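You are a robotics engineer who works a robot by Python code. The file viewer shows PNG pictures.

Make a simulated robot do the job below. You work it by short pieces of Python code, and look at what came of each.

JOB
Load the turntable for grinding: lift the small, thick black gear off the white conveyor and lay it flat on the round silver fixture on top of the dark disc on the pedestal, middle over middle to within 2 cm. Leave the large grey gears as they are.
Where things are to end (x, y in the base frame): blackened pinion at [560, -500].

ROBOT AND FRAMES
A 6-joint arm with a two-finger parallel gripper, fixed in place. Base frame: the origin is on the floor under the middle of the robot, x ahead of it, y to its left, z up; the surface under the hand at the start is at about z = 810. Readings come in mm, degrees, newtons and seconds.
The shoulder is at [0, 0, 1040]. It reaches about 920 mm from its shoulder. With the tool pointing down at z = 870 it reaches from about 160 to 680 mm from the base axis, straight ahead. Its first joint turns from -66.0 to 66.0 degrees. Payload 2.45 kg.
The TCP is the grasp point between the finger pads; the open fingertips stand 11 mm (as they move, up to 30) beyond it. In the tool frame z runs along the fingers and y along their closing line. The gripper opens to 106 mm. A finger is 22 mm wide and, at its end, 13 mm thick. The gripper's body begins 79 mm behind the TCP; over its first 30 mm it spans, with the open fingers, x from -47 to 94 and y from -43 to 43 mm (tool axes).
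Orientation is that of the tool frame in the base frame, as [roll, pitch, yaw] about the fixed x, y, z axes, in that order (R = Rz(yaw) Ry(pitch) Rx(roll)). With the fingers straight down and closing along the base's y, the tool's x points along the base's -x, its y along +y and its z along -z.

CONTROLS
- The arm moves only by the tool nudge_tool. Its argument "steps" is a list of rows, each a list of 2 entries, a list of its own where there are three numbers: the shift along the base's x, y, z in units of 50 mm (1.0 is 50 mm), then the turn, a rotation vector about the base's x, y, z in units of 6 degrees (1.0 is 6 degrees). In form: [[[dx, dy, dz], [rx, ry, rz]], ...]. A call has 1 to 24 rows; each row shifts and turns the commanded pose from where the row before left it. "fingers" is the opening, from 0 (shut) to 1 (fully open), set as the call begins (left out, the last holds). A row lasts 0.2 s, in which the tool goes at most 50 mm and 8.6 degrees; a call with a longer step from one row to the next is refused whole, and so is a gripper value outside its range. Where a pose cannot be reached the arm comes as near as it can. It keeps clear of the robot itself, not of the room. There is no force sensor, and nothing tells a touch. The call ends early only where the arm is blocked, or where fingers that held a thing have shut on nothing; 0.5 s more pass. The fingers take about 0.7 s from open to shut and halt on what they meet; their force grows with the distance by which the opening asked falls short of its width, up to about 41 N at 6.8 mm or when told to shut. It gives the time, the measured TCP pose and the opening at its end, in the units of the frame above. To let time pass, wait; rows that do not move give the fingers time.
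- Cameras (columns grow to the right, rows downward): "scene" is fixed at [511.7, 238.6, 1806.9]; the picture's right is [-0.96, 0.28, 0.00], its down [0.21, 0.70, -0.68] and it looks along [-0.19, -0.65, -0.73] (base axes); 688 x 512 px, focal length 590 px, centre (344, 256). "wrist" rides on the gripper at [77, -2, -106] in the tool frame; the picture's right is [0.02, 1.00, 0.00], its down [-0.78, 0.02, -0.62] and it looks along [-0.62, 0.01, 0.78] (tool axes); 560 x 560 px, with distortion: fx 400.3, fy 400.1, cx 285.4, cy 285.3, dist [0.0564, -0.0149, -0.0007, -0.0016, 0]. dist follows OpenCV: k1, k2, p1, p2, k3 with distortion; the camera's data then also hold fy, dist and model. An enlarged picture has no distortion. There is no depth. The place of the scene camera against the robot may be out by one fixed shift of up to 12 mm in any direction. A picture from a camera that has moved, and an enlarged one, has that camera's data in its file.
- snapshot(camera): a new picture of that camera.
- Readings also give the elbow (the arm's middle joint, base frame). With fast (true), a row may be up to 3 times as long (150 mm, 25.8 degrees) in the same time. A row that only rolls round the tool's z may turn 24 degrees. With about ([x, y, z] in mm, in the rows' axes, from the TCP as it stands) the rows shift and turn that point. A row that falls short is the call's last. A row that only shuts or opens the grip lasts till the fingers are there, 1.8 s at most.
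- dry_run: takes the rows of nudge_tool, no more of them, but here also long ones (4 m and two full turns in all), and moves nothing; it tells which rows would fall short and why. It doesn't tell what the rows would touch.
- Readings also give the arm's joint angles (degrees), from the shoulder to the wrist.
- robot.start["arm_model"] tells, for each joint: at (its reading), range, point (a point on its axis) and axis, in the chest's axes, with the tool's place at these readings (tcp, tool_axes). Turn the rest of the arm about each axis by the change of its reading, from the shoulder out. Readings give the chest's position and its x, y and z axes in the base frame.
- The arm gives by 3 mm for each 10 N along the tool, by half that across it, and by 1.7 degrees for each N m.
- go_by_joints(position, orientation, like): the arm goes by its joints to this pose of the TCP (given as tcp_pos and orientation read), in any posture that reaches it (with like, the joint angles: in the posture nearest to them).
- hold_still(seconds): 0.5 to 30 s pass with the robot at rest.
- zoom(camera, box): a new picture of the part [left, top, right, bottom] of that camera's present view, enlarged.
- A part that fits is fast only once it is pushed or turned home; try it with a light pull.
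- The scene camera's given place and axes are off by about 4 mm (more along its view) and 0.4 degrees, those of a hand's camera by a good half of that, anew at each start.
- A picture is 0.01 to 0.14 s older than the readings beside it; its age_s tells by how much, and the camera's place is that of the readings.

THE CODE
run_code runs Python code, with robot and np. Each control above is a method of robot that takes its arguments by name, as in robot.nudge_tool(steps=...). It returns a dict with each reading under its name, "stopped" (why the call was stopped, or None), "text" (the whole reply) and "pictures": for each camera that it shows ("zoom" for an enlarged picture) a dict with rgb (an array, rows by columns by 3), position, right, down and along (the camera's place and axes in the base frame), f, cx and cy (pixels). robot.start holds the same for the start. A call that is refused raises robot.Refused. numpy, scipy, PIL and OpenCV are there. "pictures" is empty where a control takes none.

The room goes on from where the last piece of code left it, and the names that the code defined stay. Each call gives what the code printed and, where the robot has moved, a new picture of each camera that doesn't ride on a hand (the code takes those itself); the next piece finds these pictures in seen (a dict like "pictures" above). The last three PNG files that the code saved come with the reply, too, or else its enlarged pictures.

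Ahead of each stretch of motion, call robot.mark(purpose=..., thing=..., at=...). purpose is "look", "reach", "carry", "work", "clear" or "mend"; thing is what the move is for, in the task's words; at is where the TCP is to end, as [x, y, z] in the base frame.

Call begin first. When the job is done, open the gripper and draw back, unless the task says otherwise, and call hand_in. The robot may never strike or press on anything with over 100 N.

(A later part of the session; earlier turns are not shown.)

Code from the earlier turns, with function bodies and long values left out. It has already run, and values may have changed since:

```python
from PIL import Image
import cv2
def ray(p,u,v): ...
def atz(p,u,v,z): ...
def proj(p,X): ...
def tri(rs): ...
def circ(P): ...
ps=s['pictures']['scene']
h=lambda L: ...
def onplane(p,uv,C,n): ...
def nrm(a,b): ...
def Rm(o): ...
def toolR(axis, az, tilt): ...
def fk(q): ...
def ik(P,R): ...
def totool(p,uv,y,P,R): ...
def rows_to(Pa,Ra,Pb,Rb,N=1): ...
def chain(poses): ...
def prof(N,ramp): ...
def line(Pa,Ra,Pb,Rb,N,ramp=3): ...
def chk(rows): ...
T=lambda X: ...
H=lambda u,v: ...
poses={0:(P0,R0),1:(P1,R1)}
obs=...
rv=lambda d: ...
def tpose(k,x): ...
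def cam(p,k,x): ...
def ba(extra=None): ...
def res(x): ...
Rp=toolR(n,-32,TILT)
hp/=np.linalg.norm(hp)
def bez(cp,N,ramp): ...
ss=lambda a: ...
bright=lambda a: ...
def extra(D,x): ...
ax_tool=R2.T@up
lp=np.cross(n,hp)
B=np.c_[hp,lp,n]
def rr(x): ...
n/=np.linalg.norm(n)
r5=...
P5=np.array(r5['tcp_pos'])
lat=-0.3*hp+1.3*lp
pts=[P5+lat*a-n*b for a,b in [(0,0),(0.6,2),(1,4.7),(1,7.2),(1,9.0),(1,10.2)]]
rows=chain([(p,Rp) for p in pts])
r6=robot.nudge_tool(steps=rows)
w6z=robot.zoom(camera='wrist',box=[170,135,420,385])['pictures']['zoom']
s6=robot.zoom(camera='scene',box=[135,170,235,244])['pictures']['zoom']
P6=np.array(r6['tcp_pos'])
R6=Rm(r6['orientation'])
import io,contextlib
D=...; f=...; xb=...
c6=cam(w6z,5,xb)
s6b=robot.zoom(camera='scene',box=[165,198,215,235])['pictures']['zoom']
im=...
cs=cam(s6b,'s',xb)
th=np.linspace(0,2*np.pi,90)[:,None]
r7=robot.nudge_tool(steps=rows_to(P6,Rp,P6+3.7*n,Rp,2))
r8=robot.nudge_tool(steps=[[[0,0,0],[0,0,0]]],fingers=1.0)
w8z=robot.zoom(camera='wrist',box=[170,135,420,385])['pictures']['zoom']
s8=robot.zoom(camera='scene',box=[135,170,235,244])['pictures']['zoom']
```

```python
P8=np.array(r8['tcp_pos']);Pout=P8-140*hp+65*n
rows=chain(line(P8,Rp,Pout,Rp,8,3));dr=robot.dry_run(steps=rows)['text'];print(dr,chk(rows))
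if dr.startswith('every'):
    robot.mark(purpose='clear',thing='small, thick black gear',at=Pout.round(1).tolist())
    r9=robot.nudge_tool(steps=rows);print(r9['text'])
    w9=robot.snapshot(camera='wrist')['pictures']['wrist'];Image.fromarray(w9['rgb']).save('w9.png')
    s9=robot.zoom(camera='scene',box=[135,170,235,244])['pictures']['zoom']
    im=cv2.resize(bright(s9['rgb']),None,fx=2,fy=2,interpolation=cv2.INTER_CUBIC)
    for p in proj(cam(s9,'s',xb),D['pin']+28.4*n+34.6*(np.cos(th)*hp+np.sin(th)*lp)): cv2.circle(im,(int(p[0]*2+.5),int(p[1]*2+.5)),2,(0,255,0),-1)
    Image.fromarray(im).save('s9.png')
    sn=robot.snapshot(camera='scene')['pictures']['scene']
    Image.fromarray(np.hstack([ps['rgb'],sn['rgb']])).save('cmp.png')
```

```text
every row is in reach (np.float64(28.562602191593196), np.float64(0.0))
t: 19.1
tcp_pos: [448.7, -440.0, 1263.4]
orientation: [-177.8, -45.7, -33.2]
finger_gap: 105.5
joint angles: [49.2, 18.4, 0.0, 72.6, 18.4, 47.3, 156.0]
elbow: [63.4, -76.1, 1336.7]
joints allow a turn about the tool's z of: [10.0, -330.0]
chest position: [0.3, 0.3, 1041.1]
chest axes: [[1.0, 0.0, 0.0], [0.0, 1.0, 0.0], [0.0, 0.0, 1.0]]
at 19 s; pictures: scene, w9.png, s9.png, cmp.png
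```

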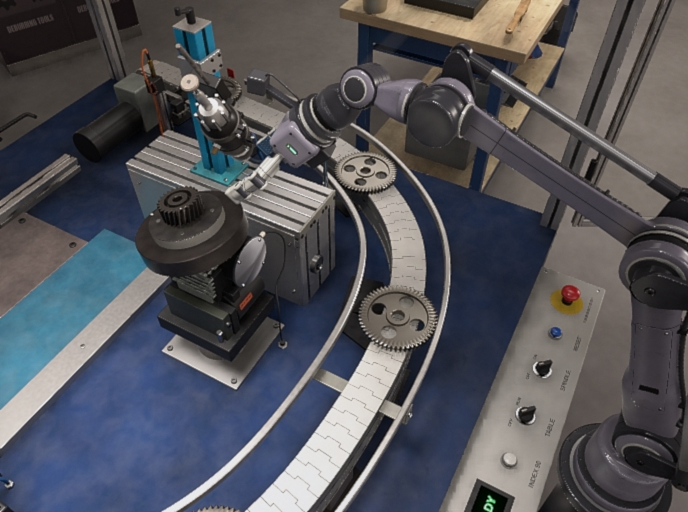

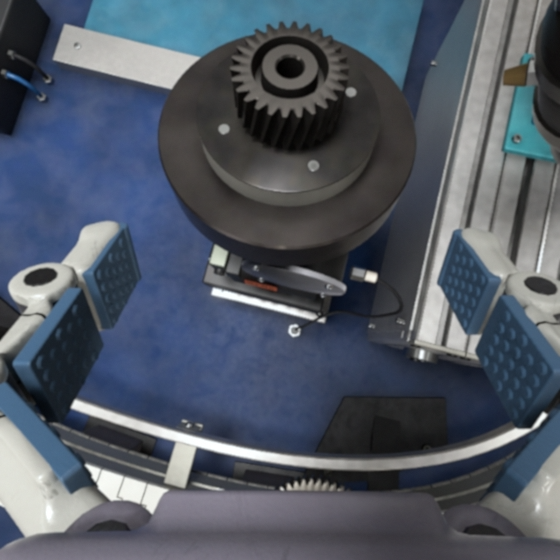

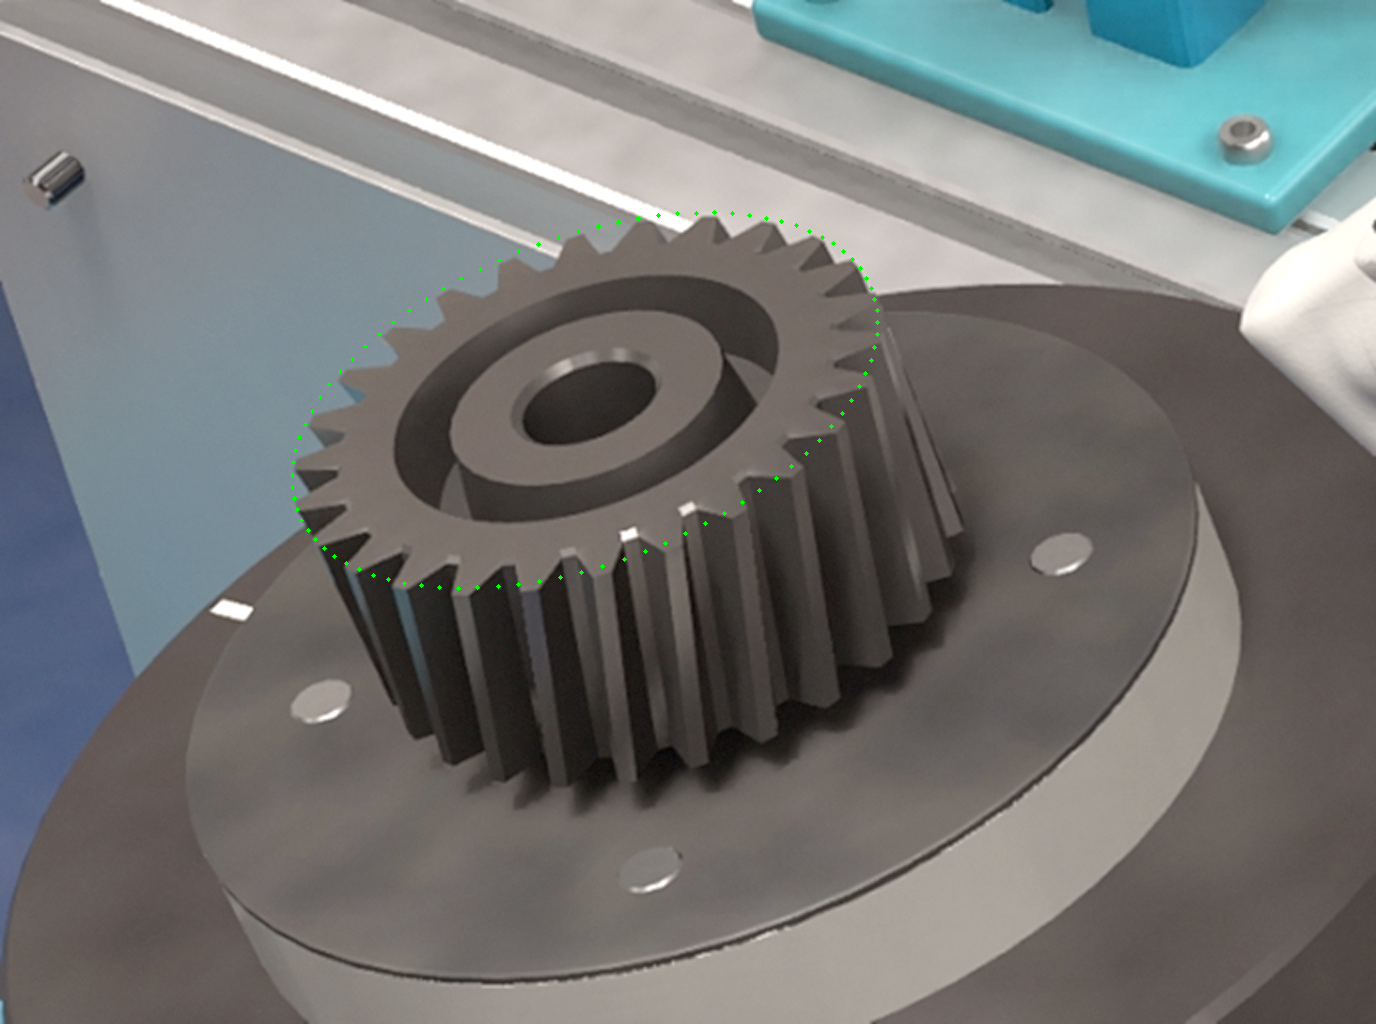

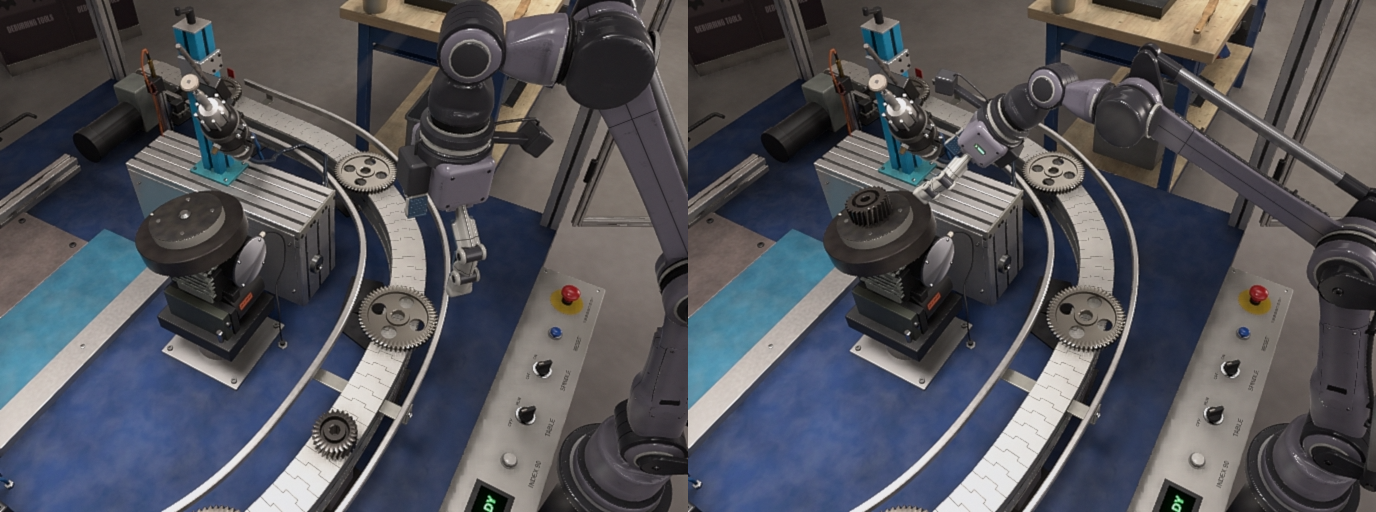

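Request:
hand_in()

```text
Handed in.
```

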